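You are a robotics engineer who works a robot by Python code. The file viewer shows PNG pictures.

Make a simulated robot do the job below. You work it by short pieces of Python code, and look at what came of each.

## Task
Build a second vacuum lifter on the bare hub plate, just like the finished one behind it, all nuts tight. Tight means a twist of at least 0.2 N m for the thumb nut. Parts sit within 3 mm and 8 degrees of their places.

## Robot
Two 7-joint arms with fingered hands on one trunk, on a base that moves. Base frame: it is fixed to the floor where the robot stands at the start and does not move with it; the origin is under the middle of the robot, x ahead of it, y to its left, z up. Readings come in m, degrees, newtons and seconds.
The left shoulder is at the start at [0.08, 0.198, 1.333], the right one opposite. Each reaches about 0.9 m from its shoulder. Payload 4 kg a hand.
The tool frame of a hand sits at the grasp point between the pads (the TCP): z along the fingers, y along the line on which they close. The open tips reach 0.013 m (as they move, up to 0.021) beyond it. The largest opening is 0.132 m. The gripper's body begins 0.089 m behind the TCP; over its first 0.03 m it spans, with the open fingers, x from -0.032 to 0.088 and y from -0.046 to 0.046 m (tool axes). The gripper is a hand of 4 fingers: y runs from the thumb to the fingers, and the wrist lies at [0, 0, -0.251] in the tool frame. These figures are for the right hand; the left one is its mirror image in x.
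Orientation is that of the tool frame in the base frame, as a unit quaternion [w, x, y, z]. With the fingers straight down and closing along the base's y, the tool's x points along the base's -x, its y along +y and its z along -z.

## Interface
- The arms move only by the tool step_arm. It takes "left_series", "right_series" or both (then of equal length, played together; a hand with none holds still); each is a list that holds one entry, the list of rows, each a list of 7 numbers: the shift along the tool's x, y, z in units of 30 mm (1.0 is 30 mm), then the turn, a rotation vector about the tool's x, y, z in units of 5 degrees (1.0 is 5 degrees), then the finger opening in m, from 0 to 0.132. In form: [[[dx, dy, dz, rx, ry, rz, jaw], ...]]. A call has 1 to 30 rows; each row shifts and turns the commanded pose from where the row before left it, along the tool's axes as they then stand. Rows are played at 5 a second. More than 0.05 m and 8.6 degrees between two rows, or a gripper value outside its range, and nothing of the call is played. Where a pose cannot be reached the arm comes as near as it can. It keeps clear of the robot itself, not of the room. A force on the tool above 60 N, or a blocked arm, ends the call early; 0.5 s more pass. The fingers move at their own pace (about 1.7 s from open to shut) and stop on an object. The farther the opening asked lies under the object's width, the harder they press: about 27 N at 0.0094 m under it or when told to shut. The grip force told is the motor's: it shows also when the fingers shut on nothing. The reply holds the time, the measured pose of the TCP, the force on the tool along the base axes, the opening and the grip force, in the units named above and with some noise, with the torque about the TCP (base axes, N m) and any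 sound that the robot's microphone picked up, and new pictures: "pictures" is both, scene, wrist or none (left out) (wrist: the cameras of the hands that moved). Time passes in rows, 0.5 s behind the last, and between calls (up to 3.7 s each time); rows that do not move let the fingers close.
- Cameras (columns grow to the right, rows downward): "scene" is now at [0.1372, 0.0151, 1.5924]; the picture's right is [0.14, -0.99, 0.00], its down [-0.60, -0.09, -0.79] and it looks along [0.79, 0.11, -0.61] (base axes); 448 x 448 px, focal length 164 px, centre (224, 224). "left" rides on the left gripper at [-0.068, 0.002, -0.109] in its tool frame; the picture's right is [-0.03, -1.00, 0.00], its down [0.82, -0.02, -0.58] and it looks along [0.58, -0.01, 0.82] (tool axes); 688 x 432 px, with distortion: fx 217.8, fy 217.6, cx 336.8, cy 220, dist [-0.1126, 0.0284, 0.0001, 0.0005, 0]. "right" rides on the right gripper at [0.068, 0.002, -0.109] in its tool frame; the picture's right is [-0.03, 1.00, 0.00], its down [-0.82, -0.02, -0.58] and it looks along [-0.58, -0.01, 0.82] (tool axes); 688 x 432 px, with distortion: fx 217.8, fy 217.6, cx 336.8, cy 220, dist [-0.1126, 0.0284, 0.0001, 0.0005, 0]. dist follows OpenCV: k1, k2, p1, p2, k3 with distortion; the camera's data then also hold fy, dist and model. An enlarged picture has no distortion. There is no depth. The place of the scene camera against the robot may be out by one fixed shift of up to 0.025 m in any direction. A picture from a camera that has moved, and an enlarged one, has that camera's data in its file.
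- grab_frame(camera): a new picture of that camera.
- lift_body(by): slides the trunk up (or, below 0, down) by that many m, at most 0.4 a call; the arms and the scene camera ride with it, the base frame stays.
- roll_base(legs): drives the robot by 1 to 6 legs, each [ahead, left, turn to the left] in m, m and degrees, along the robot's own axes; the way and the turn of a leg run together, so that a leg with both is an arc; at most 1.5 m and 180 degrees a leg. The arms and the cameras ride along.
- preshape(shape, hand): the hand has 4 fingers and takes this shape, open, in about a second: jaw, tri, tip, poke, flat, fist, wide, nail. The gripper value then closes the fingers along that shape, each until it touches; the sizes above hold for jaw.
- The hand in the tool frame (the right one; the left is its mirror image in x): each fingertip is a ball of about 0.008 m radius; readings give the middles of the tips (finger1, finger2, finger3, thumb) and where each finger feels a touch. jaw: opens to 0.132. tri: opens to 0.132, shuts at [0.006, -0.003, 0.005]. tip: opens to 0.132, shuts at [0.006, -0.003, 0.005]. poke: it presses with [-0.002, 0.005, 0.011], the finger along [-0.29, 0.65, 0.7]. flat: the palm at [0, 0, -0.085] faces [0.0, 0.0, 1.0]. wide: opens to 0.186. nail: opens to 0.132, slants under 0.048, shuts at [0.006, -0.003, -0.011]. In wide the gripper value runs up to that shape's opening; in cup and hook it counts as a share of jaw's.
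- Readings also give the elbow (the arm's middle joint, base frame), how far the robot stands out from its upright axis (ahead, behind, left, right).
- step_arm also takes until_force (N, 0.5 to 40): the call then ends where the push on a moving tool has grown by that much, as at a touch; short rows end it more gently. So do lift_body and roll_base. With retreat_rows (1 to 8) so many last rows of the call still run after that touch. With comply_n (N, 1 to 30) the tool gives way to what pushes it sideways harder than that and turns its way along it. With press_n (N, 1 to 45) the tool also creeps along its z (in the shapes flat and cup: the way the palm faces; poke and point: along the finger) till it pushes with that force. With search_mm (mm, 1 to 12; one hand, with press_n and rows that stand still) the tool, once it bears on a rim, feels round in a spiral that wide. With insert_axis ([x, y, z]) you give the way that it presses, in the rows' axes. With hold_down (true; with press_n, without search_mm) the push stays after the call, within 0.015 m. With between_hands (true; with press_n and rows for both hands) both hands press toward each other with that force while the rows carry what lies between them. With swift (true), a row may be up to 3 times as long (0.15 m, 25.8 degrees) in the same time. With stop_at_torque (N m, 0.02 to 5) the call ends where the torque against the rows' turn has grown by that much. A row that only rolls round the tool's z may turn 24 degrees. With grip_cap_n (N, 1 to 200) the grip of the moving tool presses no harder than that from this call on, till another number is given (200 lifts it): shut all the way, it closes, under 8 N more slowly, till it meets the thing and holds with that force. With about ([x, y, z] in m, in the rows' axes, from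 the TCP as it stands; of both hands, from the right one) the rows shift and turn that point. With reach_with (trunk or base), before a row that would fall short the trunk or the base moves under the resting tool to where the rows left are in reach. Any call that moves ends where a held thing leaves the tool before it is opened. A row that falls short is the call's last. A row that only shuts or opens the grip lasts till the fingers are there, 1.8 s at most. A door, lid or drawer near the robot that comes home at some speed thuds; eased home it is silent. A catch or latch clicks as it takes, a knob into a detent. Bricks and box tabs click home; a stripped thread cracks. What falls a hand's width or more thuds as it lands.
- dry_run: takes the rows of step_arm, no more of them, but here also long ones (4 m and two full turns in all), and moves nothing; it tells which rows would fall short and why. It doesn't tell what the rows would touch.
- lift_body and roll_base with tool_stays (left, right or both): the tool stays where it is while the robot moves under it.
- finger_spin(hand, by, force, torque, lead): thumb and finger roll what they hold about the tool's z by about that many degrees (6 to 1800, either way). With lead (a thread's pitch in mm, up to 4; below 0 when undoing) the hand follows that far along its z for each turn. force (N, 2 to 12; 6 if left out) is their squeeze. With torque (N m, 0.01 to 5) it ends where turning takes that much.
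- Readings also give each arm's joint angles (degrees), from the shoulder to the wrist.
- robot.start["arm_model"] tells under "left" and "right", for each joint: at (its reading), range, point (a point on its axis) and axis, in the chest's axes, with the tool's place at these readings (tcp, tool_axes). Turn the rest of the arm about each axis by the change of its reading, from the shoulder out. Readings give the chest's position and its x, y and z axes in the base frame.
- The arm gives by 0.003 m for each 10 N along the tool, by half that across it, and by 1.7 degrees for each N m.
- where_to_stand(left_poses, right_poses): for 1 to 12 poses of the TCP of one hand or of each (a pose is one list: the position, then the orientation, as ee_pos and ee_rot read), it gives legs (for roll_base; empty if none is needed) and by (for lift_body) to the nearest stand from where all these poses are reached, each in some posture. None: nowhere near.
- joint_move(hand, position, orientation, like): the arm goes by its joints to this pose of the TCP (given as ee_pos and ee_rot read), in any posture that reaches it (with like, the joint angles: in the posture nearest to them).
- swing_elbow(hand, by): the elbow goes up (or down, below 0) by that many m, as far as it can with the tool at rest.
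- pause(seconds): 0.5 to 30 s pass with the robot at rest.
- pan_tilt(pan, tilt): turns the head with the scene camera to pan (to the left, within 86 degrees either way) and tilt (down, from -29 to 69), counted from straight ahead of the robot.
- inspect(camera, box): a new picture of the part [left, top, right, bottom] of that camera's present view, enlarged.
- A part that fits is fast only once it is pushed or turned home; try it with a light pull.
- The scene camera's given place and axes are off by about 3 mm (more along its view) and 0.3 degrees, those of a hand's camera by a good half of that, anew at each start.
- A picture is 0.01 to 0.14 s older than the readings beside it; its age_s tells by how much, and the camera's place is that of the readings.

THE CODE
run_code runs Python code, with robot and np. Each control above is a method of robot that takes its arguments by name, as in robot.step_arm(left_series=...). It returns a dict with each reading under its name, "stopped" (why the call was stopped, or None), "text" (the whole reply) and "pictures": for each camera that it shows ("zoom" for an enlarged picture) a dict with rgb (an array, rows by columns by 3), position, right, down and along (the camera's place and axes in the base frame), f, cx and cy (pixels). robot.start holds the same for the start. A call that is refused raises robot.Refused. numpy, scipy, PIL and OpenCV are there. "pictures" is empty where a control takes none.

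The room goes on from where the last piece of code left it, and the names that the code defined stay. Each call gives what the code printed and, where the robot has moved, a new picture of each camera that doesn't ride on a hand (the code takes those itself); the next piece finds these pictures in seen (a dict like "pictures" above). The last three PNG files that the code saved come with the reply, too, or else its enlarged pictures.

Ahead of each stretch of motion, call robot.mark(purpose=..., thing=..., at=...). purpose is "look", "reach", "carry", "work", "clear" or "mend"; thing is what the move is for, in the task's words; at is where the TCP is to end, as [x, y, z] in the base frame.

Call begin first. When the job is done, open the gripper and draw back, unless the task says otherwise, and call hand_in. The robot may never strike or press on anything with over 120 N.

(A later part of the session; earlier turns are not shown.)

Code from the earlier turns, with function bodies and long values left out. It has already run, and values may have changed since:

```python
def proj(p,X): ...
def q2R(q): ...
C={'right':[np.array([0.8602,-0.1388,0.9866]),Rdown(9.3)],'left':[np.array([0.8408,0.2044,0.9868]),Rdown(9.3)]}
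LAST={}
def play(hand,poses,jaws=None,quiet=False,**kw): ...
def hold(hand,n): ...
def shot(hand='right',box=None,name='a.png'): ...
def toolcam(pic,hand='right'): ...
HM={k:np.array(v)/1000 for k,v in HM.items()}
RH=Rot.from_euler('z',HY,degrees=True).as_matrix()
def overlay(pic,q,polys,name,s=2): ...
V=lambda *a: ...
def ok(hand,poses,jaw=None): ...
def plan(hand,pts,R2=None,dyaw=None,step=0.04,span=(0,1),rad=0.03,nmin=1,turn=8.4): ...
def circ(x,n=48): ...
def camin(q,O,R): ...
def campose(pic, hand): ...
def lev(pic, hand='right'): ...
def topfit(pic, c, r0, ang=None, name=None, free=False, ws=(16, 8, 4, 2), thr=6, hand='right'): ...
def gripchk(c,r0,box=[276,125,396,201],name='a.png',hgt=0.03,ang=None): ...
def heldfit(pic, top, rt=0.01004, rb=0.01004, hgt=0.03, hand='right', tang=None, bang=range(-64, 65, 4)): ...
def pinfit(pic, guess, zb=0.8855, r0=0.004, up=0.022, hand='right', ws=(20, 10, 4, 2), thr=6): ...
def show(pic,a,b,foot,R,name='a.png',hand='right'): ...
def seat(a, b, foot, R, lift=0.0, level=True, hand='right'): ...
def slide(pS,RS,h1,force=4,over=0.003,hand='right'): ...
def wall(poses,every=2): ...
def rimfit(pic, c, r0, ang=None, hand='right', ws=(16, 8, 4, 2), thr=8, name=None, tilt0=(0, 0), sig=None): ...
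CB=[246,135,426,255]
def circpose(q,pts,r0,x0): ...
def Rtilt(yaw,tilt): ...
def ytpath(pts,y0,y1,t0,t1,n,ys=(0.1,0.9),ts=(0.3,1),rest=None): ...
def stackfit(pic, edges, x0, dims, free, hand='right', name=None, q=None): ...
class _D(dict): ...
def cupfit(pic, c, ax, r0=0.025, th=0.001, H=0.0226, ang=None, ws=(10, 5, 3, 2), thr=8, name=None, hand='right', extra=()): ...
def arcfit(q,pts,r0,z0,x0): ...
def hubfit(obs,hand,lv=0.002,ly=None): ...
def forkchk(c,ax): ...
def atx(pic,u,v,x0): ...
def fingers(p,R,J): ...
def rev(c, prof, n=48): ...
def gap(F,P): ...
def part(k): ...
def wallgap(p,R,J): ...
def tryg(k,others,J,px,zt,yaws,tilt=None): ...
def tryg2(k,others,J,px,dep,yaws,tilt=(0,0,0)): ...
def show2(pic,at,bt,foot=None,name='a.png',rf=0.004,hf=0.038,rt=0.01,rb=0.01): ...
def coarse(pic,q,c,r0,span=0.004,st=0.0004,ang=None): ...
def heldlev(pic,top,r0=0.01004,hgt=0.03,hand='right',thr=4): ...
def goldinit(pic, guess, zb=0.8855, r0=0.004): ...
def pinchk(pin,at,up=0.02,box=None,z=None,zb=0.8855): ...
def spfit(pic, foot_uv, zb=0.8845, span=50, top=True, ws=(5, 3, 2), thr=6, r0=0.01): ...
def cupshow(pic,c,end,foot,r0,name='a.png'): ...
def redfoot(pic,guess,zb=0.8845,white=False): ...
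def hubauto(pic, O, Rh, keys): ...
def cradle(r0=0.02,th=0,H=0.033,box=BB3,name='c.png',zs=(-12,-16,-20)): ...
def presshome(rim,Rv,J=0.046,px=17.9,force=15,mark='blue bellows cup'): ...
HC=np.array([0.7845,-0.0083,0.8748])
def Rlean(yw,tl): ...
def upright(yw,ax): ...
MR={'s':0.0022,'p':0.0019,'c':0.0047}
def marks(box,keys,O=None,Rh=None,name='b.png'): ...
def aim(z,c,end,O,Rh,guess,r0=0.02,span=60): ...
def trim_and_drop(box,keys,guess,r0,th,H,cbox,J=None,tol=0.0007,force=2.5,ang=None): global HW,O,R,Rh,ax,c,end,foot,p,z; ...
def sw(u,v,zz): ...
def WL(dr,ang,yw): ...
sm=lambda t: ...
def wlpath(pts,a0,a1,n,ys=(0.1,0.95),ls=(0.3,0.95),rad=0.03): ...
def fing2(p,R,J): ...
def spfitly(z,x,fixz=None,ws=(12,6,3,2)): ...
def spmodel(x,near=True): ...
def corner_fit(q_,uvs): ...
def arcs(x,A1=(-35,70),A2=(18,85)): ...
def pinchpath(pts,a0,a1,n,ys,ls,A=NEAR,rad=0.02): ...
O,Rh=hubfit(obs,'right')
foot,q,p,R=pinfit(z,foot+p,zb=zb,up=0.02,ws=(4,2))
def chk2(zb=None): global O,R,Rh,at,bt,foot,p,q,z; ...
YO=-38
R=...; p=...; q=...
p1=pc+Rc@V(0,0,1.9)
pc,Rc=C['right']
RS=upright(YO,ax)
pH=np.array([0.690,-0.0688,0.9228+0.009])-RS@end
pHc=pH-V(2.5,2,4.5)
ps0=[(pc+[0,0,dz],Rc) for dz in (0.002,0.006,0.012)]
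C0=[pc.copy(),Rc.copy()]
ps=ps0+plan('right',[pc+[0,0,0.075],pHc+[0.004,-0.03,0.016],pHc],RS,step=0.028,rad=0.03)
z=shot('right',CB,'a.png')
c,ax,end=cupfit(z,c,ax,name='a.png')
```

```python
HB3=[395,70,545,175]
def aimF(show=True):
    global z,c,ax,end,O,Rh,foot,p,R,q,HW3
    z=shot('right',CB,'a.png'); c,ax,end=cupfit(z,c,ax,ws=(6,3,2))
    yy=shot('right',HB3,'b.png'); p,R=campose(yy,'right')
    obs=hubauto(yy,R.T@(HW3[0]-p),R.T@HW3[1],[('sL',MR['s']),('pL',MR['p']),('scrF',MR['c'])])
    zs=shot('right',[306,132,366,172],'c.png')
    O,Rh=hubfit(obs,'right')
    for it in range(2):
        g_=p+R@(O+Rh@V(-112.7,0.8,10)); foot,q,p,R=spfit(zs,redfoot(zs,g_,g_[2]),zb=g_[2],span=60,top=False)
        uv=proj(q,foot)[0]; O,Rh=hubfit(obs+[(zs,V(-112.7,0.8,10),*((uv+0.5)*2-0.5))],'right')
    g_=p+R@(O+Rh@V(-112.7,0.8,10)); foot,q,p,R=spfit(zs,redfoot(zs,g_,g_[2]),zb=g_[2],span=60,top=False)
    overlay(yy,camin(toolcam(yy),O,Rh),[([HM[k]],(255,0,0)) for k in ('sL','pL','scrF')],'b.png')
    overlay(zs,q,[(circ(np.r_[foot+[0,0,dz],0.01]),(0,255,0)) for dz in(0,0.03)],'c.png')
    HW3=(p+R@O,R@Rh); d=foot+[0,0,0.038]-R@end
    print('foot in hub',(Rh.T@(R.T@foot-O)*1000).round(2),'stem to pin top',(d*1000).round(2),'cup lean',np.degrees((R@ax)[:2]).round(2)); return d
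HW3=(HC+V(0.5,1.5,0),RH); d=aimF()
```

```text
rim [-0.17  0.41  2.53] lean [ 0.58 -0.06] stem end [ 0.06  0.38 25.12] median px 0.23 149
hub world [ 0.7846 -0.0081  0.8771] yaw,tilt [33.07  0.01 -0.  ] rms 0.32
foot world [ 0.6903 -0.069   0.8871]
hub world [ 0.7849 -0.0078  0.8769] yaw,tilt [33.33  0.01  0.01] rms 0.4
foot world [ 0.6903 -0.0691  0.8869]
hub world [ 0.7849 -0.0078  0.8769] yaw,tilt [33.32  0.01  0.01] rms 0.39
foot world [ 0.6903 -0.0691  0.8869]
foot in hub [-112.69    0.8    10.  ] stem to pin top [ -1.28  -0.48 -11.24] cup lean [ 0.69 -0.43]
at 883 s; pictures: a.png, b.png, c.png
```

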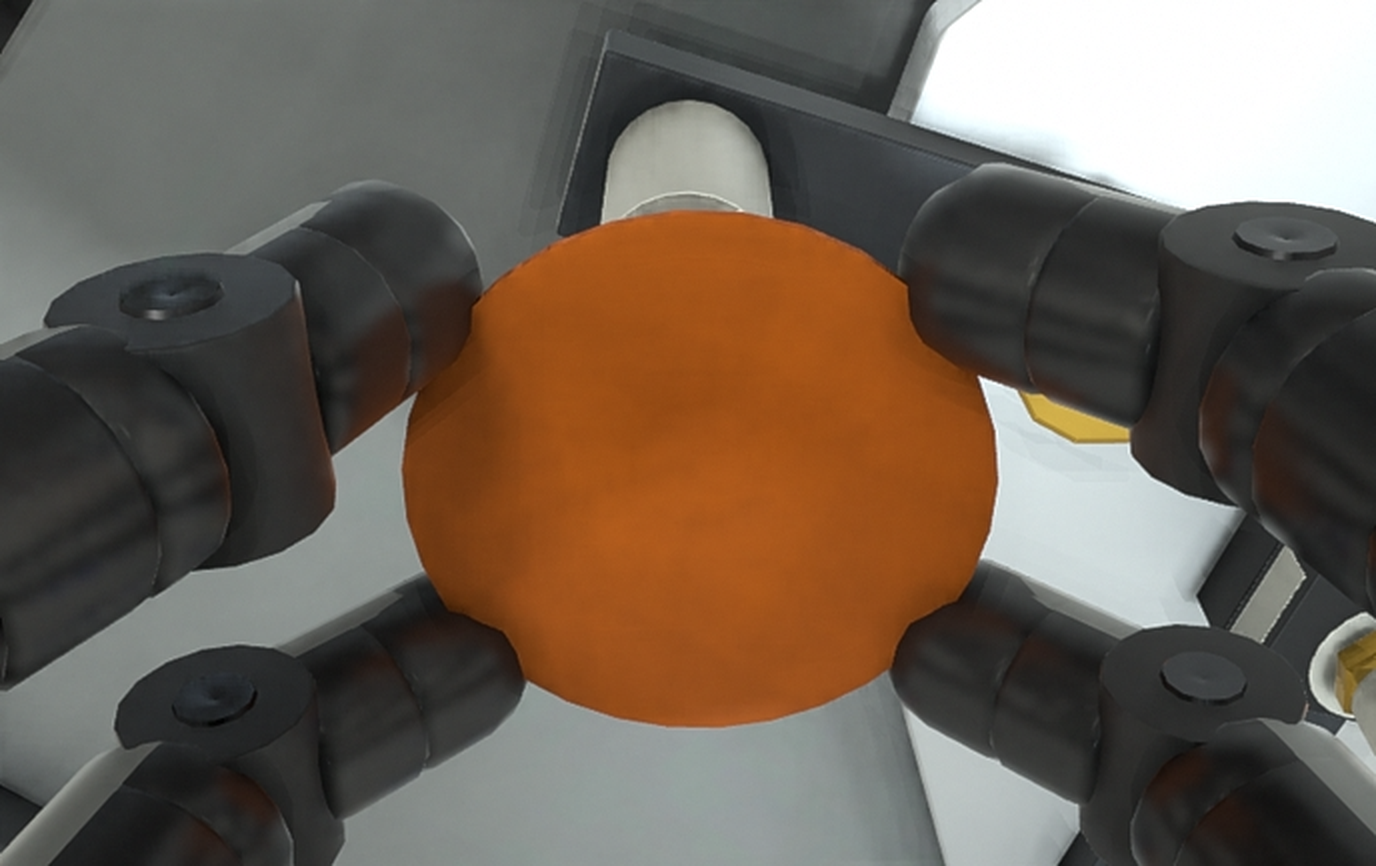

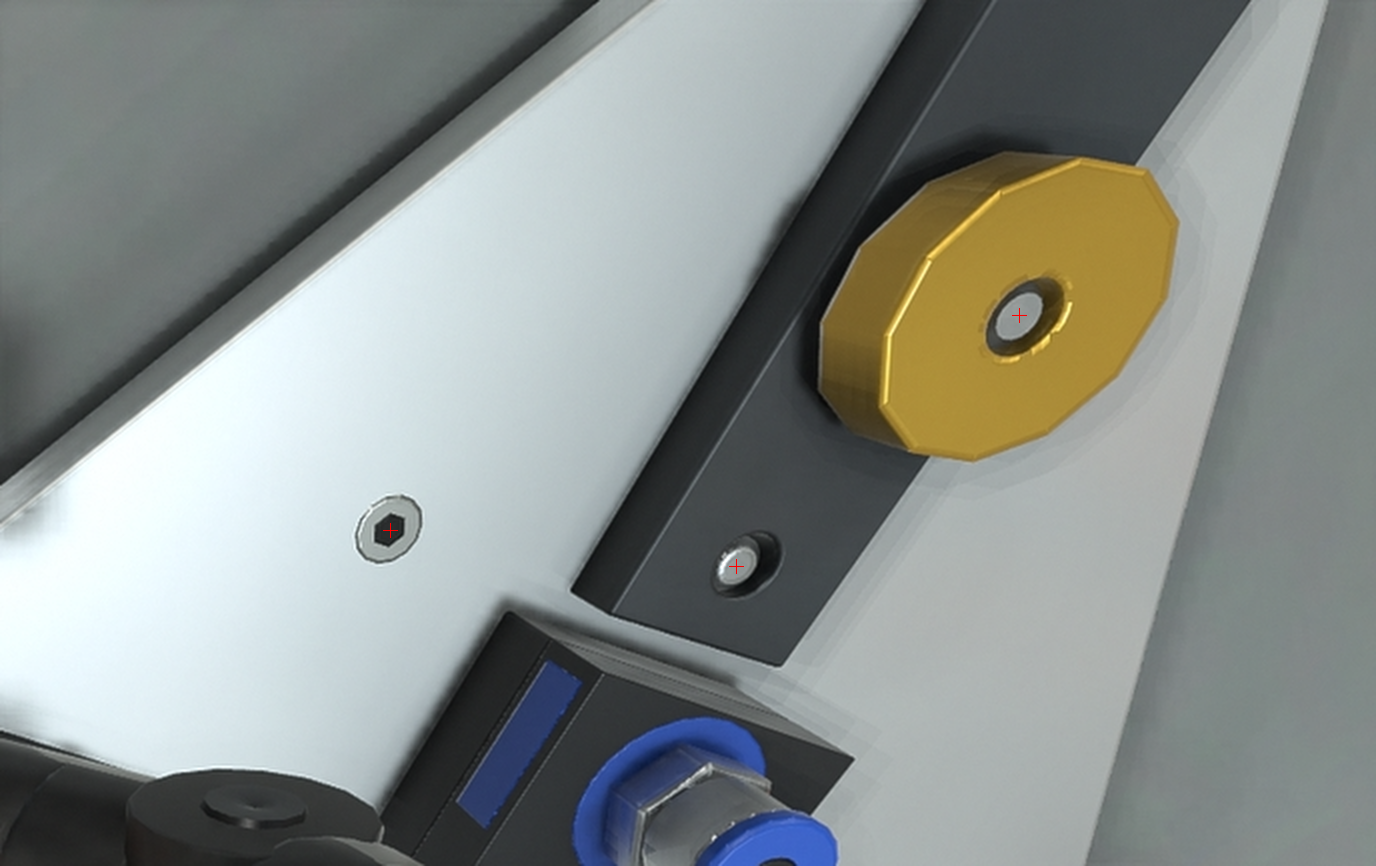

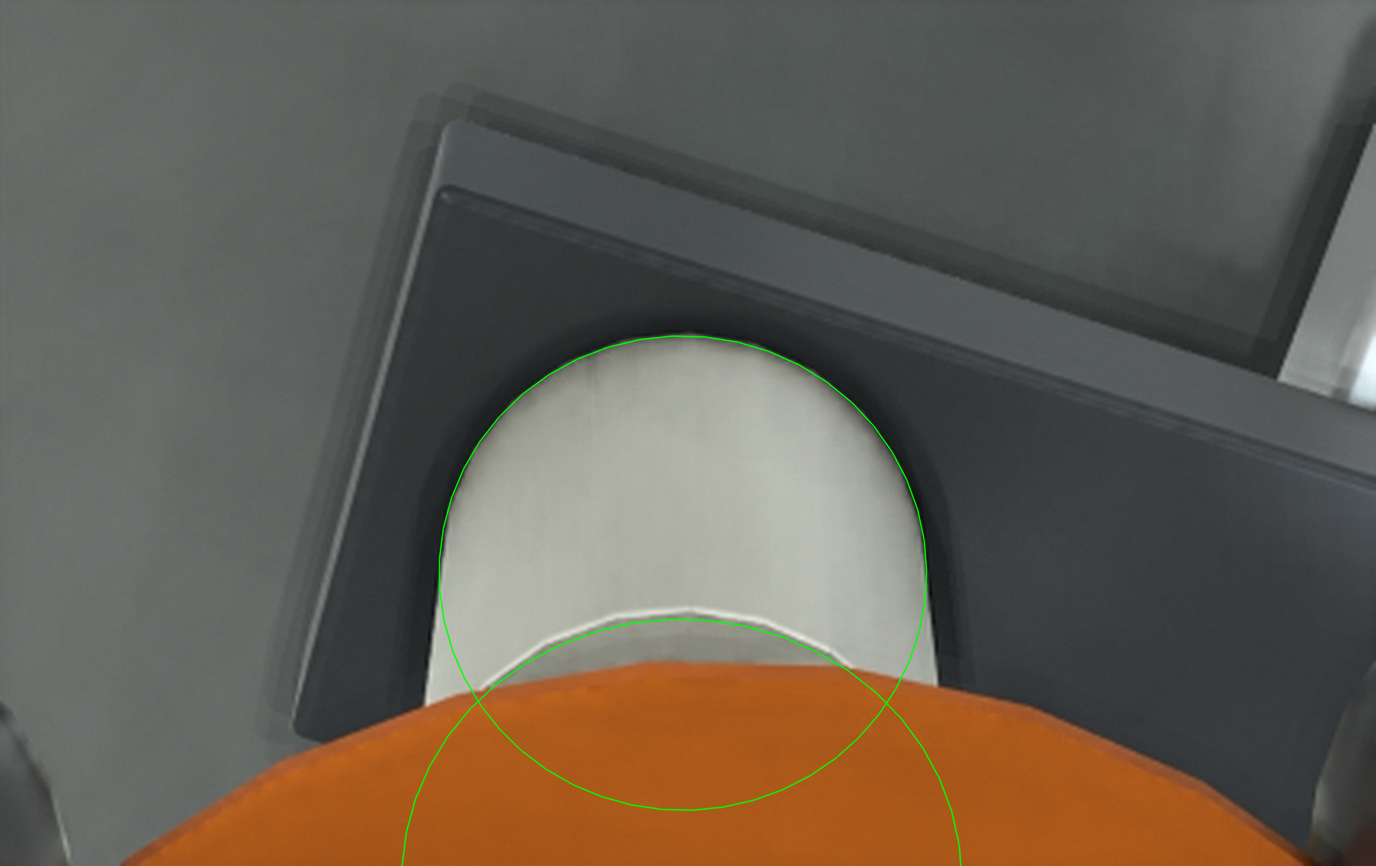

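```python
pc,Rc=C['right']; p1=pc+np.r_[d[:2]*0.8,d[2]+0.0025]
r=play('right',[(pc+(p1-pc)*np.array([a,a,b]),Rc) for a,b in((0.7,0.4),(1,0.8),(1,1),(1,1))],0.031)
d=aimF()
```

```text
t=883.5 right pos [ 0.6892 -0.0692  0.9512] d(mm) [2.9 2.  7.5] yaw -38.28 drot [-0.02 -0.17 -0.28] F [-0.6, -1.2, -0.8] T [0.03, 0.01, 0.04] open 0.0363 grip 4.6 stopped None
    right_fingertips: [[0.0177, 0.0237, 0.0042], [-0.0183, 0.0241, 0.005], [-0.0179, -0.0247, 0.0048], [0.0175, -0.0253, 0.0039]]
    right_touch: [[0.0146, 0.02, 0.0016], [-0.0146, 0.0187, 0.0016], [-0.0151, -0.0203, 0.0022], [0.0141, -0.0198, 0.0017]]
    right_joint angles: [-28.1, -15.7, 43.5, 82.3, 123.8, 141.2, 110.3]
    right joints allow a turn about the tool's z of: [70.0, -300.0]
    chest position: [0.2848, -0.1042, 1.4252]
    stops so far: 1
rim [-0.17  0.41  2.51] lean [ 0.58 -0.06] stem end [ 0.06  0.38 25.1 ] median px 0.23 148
hub world [ 0.7851 -0.0085  0.877 ] yaw,tilt [33.03  0.01 -0.  ] rms 0.33
foot world [ 0.6908 -0.0694  0.8869]
hub world [ 0.7855 -0.0082  0.8767] yaw,tilt [33.29  0.01  0.01] rms 0.42
foot world [ 0.6908 -0.0694  0.8867]
hub world [ 0.7855 -0.0082  0.8767] yaw,tilt [33.28  0.01  0.01] rms 0.41
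foot world [ 0.6908 -0.0694  0.8867]
foot in hub [-112.69    0.8    10.  ] stem to pin top [ 1.03 -0.07 -2.31] cup lean [ 0.71 -0.48]
at 884 s; pictures: scene, a.png, b.png, c.png
```

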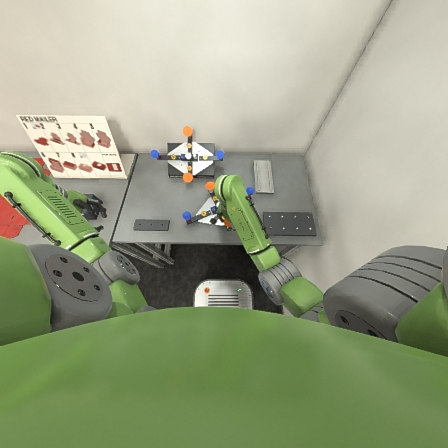

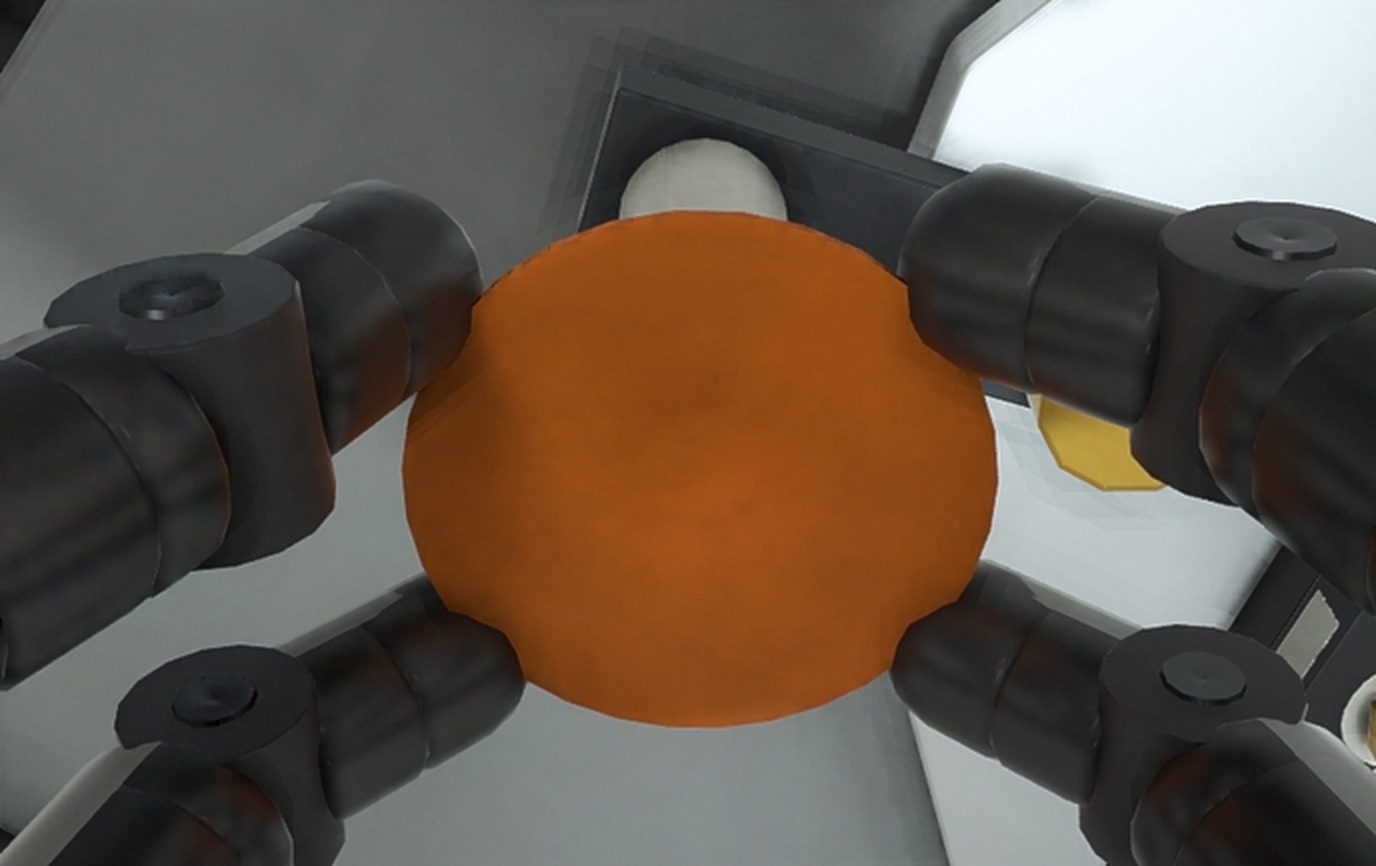

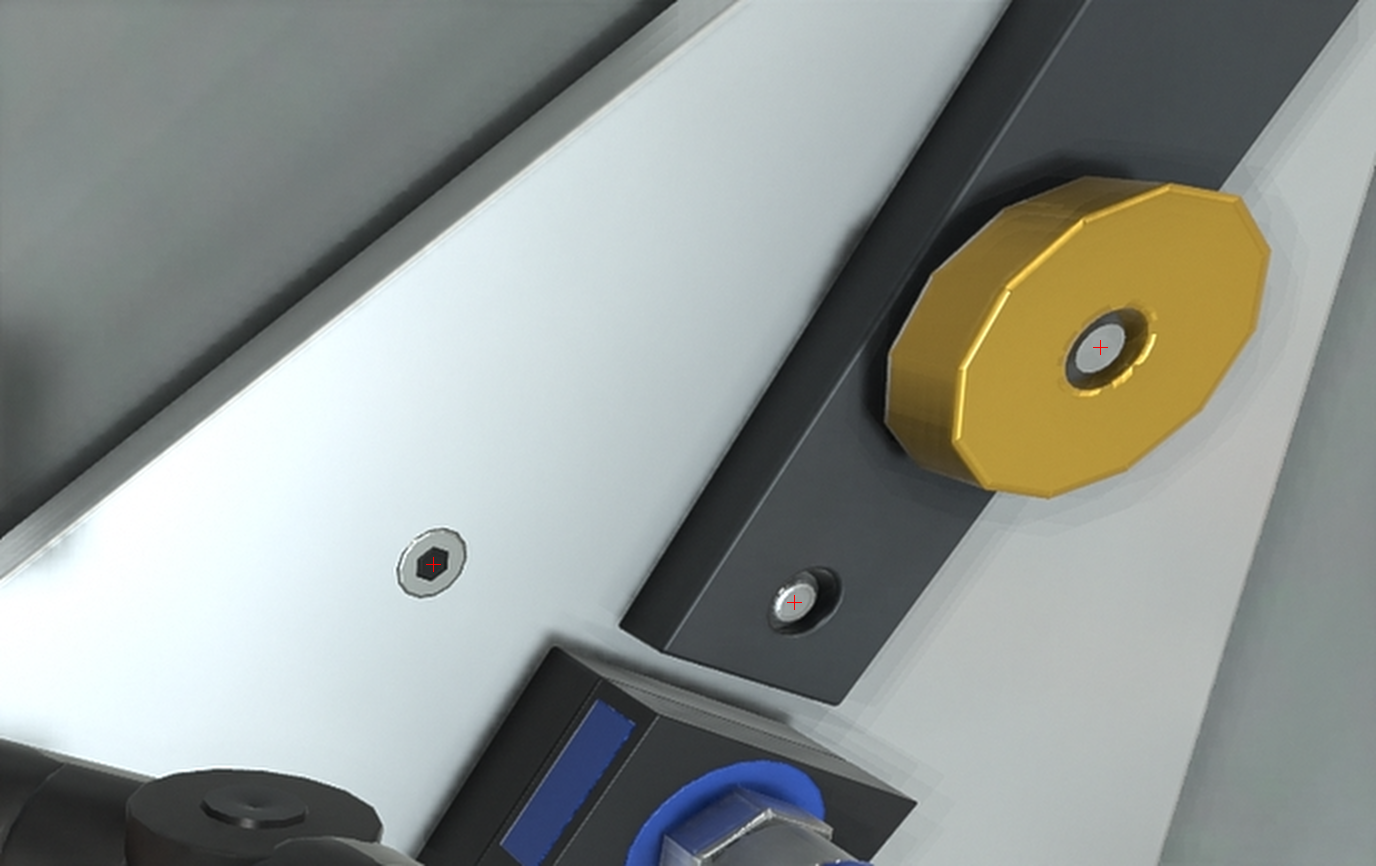

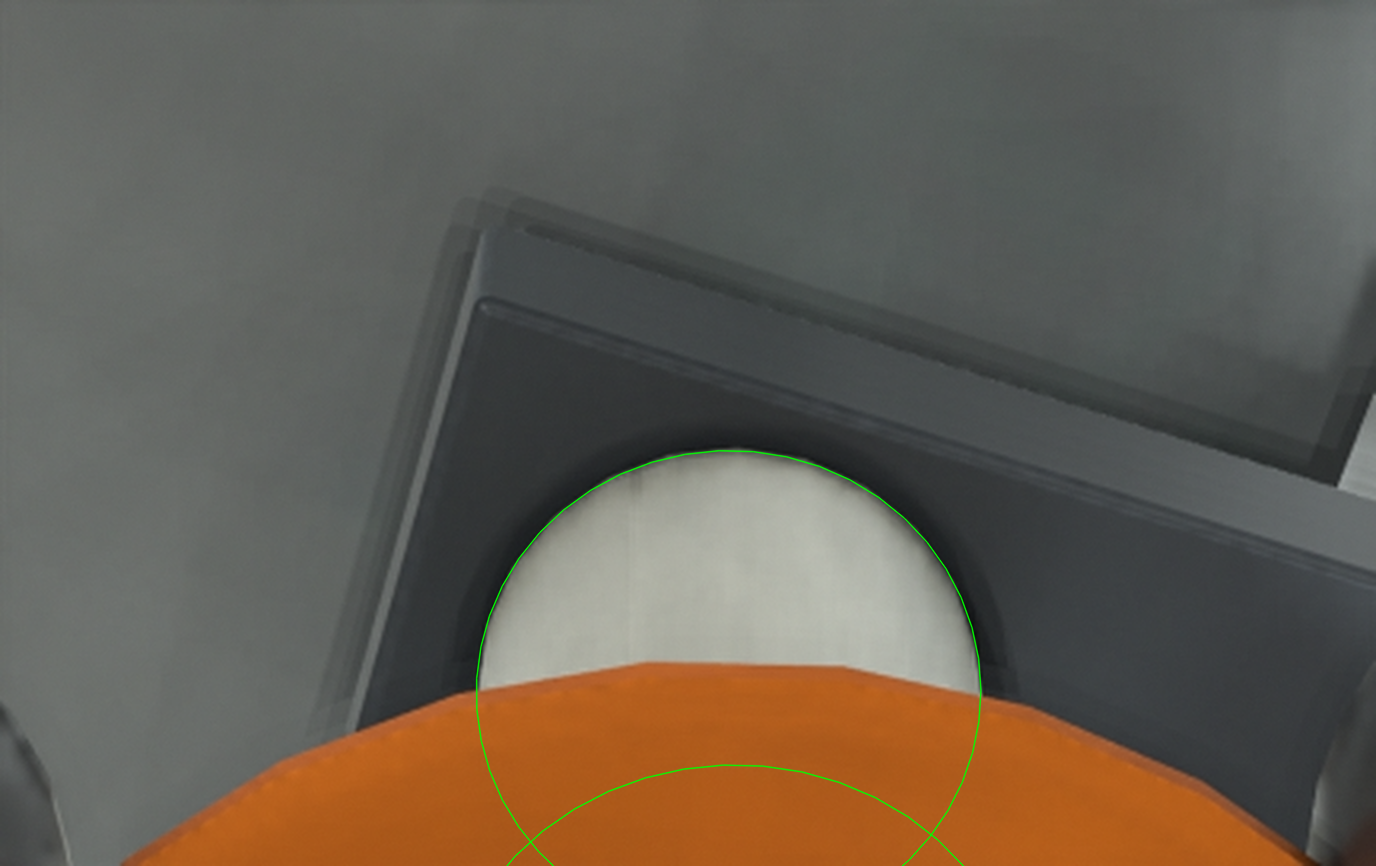

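```python
pc,Rc=C['right']; p1=pc+np.r_[d[:2]*0.6,-0.0005]
r=play('right',[(p1,Rc)]*2,0.031,quiet=True)
d=aimF()
```

```text
rim [-0.16  0.41  2.5 ] lean [ 0.59 -0.07] stem end [ 0.07  0.39 25.1 ] median px 0.24 148
hub world [ 0.7844 -0.0086  0.876 ] yaw,tilt [33.06  0.01 -0.  ] rms 0.35
foot world [ 0.6902 -0.0695  0.886 ]
hub world [ 0.7849 -0.0083  0.8758] yaw,tilt [33.34  0.01  0.01] rms 0.44
foot world [ 0.6903 -0.0695  0.8858]
hub world [ 0.7849 -0.0083  0.8758] yaw,tilt [33.33  0.01  0.01] rms 0.44
foot world [ 0.6903 -0.0695  0.8858]
foot in hub [-112.69    0.79   10.  ] stem to pin top [ 0.83  0.55 -1.59] cup lean [ 0.69 -0.4 ]
at 884 s; pictures: scene, a.png, b.png, c.png
```

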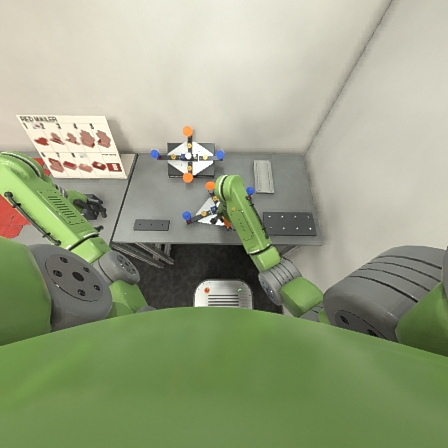

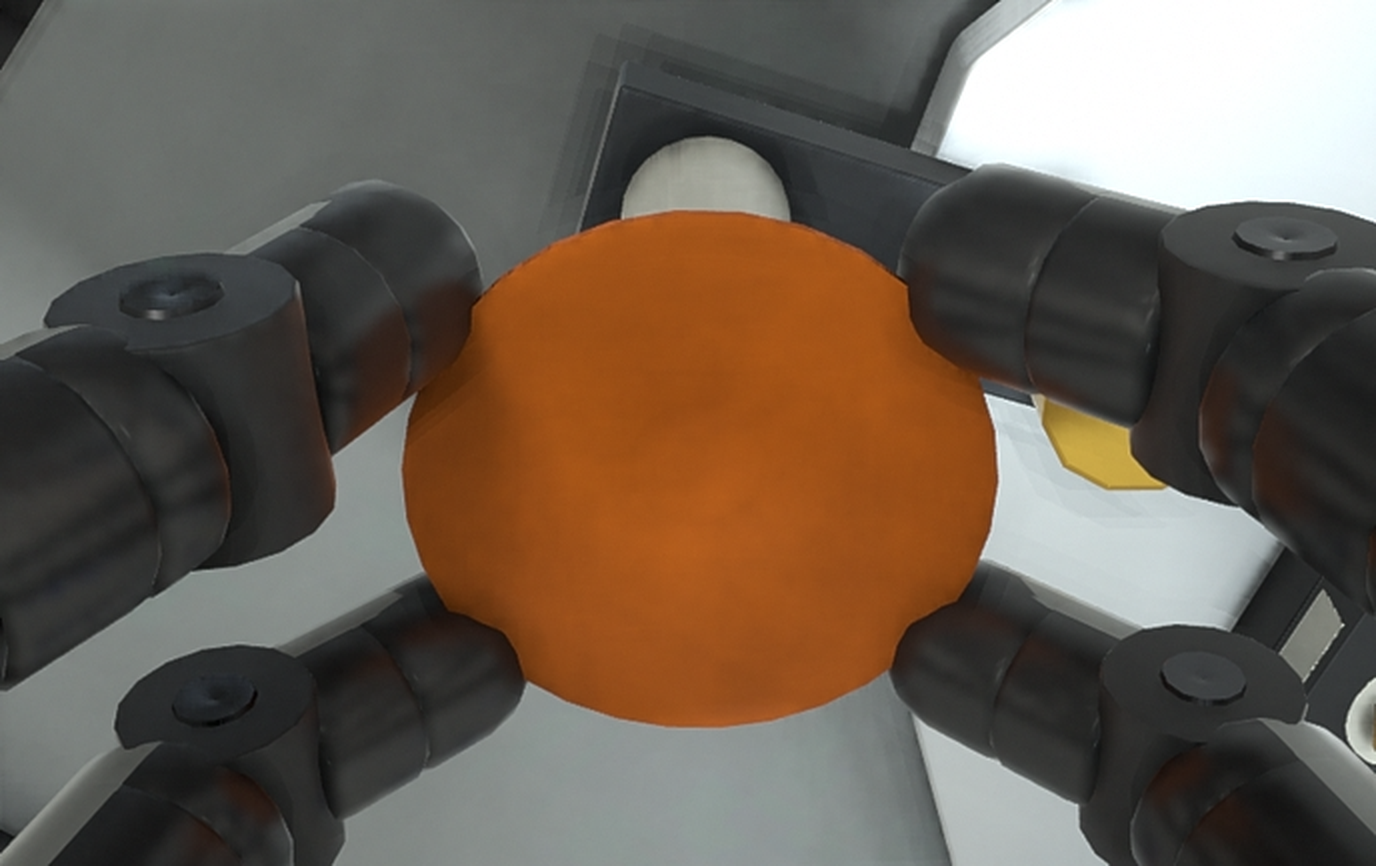

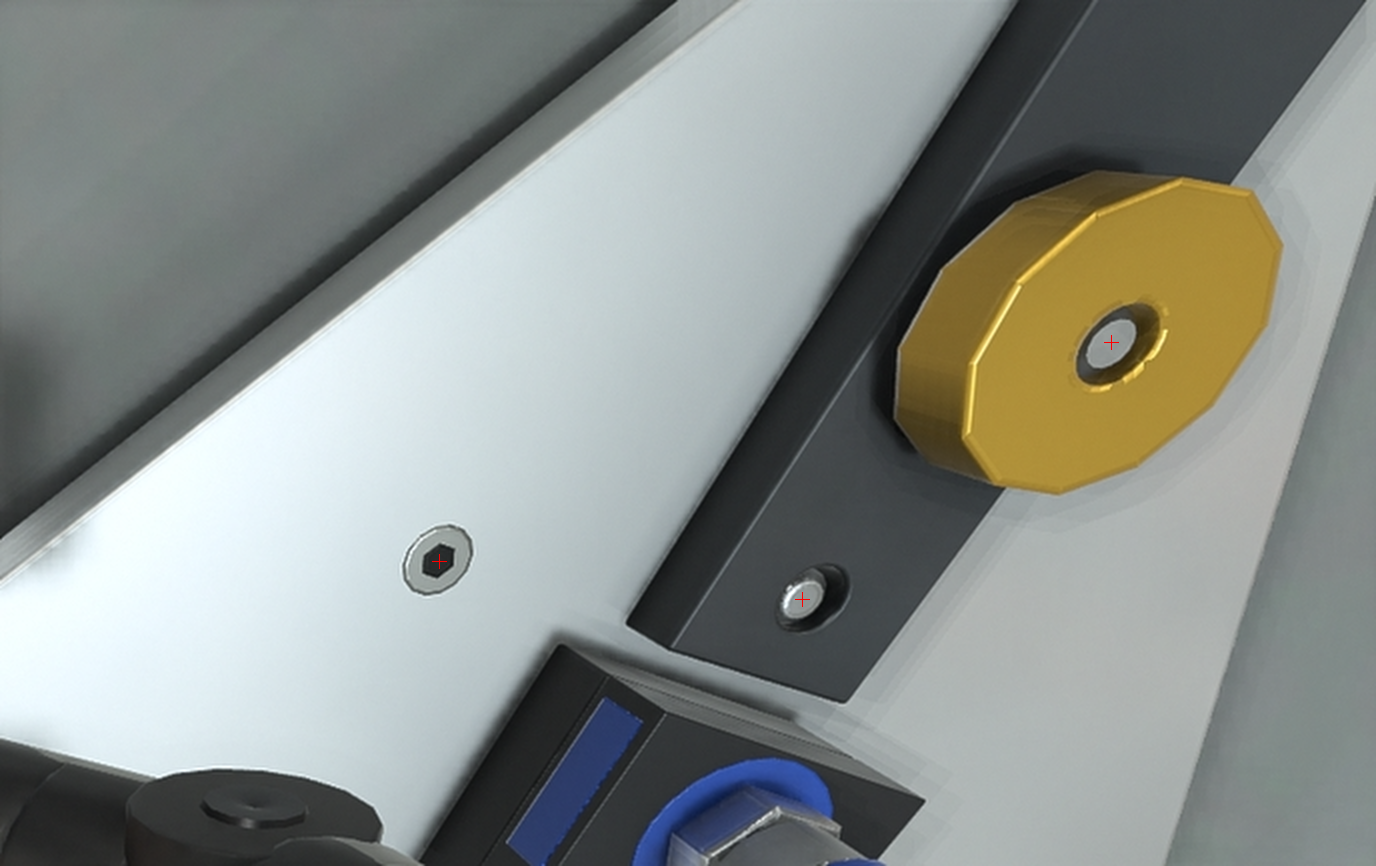

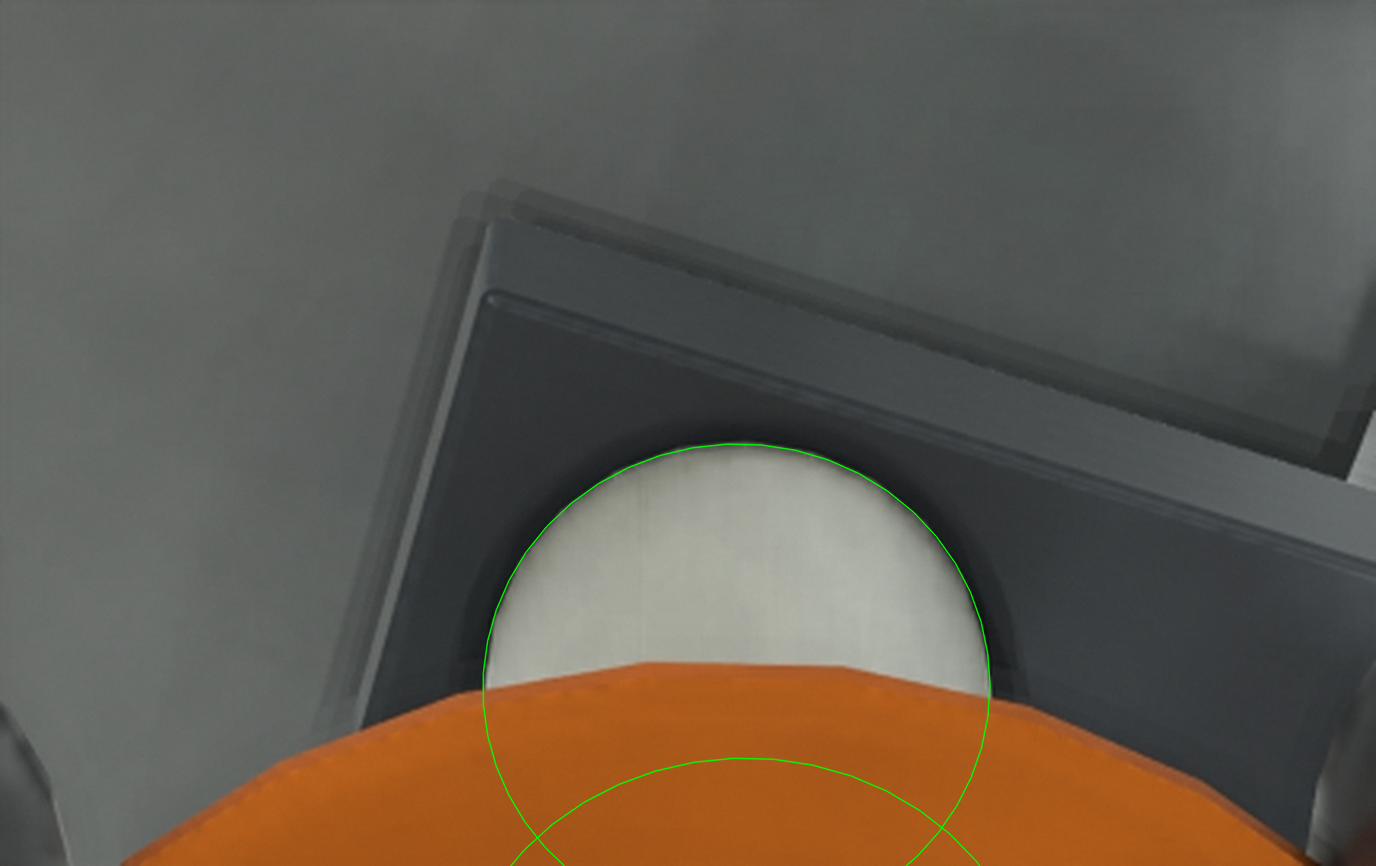

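```python
pc,Rc=C['right']; p1=pc+np.r_[d[:2]*0.7,0]
r=play('right',[(p1,Rc)]*2,0.031,quiet=True)
d=aimF()
```

```text
rim [-0.16  0.4   2.5 ] lean [ 0.58 -0.03] stem end [ 0.07  0.39 25.09] median px 0.24 149
hub world [ 0.784  -0.0058  0.8752] yaw,tilt [33.24  0.01  0.  ] rms 0.39
foot world [ 0.6899 -0.0669  0.8852]
hub world [ 0.7844 -0.0055  0.8748] yaw,tilt [33.47  0.01  0.01] rms 0.45
foot world [ 0.69   -0.067   0.8848]
hub world [ 0.7844 -0.0055  0.8748] yaw,tilt [33.46  0.01  0.01] rms 0.45
foot world [ 0.69   -0.067   0.8848]
foot in hub [-112.69    0.8    10.  ] stem to pin top [ 0.47  0.35 -1.22] cup lean [ 0.66 -0.4 ]
at 885 s; pictures: scene, a.png, b.png, c.png
```

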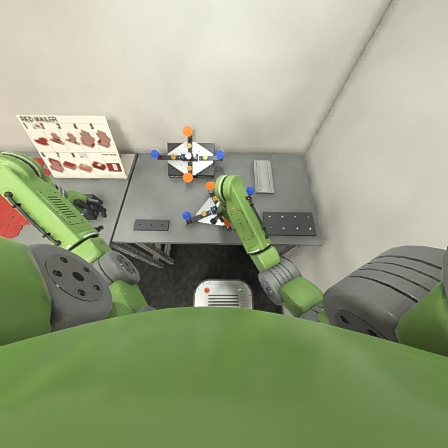

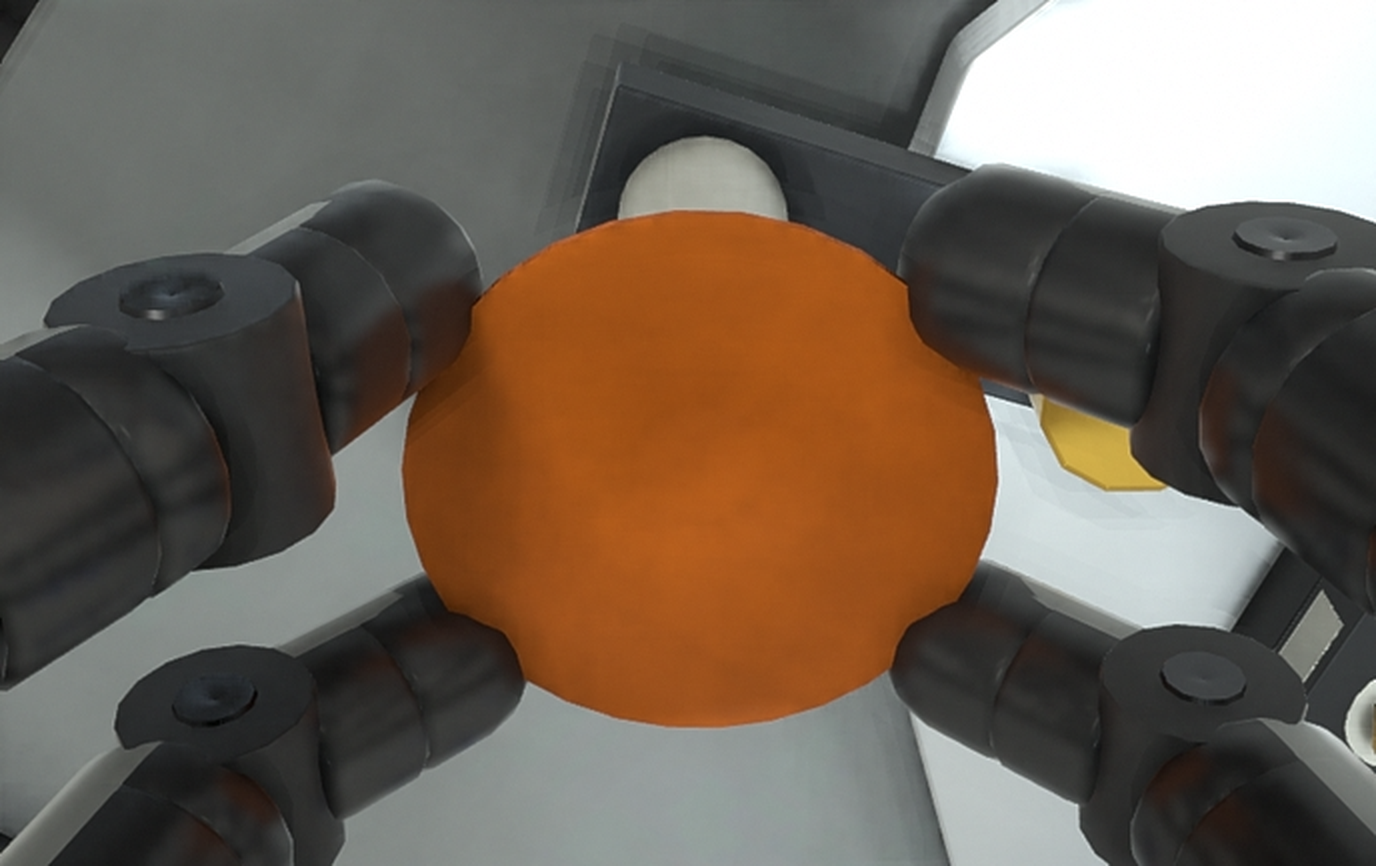

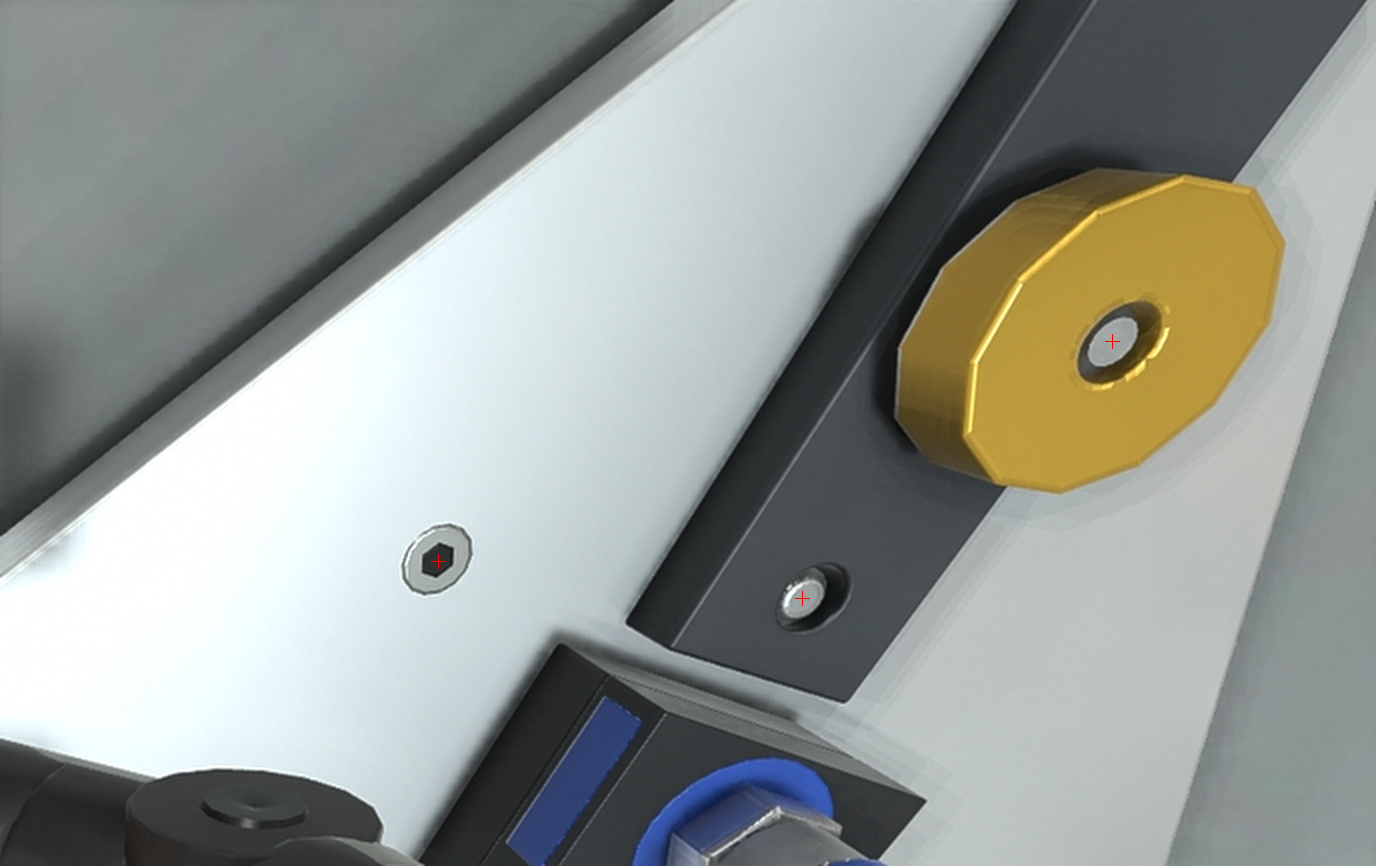

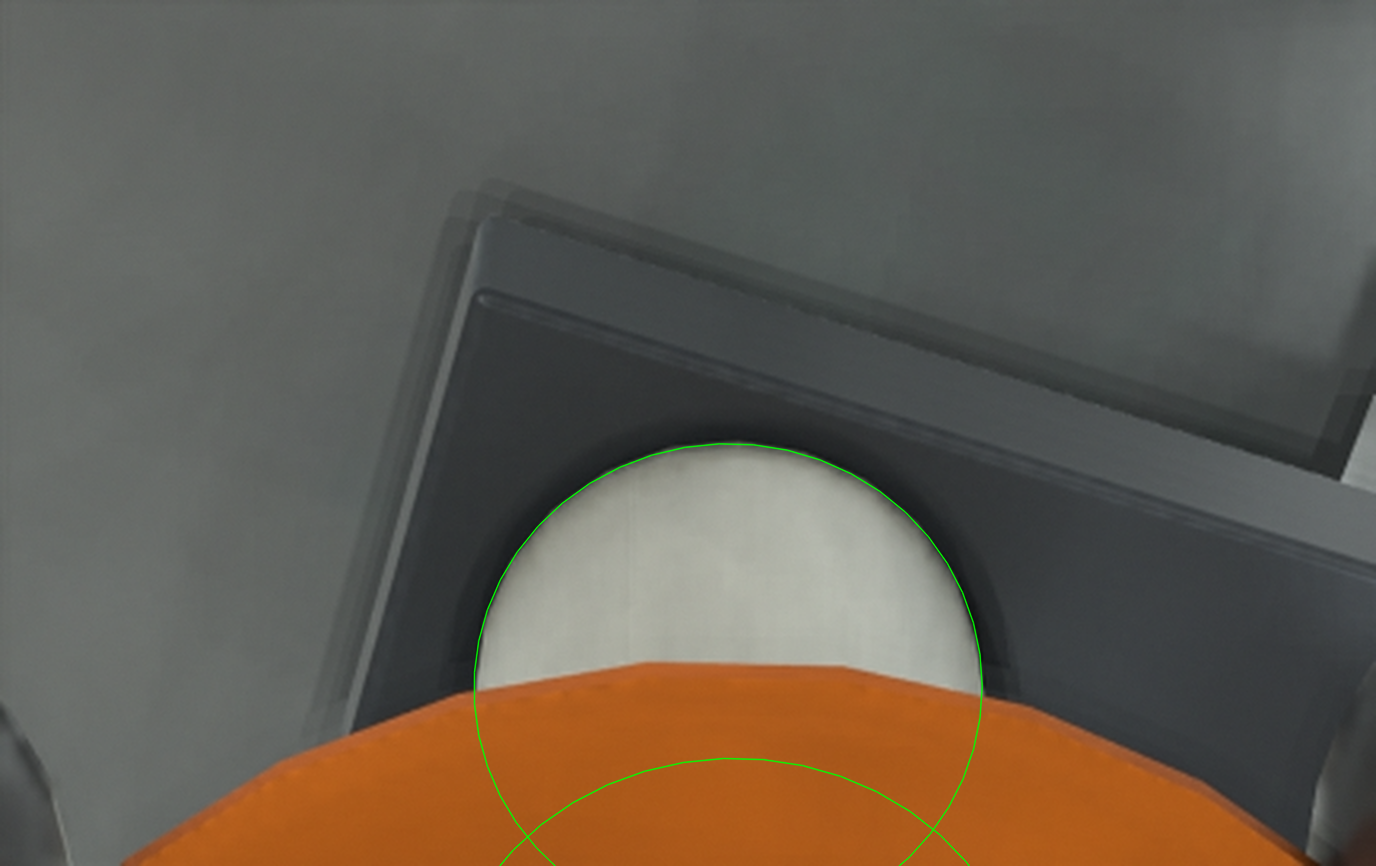

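```python
pc,Rc=C['right']; z0=LAST['r']['right_ee_pos'][2]
ps=[(pc+np.r_[d[:2]*0.7,-dz/1000],Rc) for dz in(0,1,2.2,3.5,5,6.5,8,9,9)]
r=play('right',ps,0.031,until_force=2.2); print('down',(z0-r['right_ee_pos'][2])*1000)
z=shot('right',CB,'a.png'); c,ax,end=cupfit(z,c,ax,name='a.png'); p,R=campose(z,'right')
yy=shot('right',HB3,'b.png'); obs=hubauto(yy,R.T@(HW3[0]-p),R.T@HW3[1],[('sL',MR['s']),('pL',MR['p']),('scrF',MR['c'])]); O,Rh=hubfit(obs,'right')
print('stem end in hub',Rh.T@(end-O)*1000,'rim',Rh.T@(c-O)*1000)
```

```text
t=886.8 right pos [ 0.6911 -0.0678  0.9414] d(mm) [3.2 2.8 7.2] yaw -38.28 drot [-0.02 -0.17 -0.28] F [-0.6, 0.2, 0.1] T [-0.01, -0.03, -0.03] open 0.0362 grip 3.7 stopped None
    right_fingertips: [[0.018, 0.0226, 0.0037], [-0.0179, 0.0242, 0.0034], [-0.0182, -0.0251, 0.0043], [0.0172, -0.0246, 0.0049]]
    right_touch: [[0.0145, 0.0184, 0.0024], [-0.015, 0.0189, 0.0031], [-0.0146, -0.0202, 0.0013], [0.0147, -0.0202, 0.0009]]
    right_joint angles: [-27.9, -14.6, 41.3, 82.1, 125.6, 138.7, 112.0]
    right joints allow a turn about the tool's z of: [60.0, -300.0]
    chest position: [0.2846, -0.1042, 1.4252]
    stops so far: 1
down 9.199999999999985
rim [-0.09  0.2   2.09] lean [ 1.73 -1.  ] stem end [ 0.59 -0.19 24.68] median px 0.21 148
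hub world [ 0.7836 -0.0078  0.8774] yaw,tilt [33.09  0.01  0.  ] rms 0.39
stem end in hub [-111.647    -0.1958   40.4381] rim [-111.2424   -0.2311   63.0344]
at 887 s; pictures: scene, a.png, b.png
```

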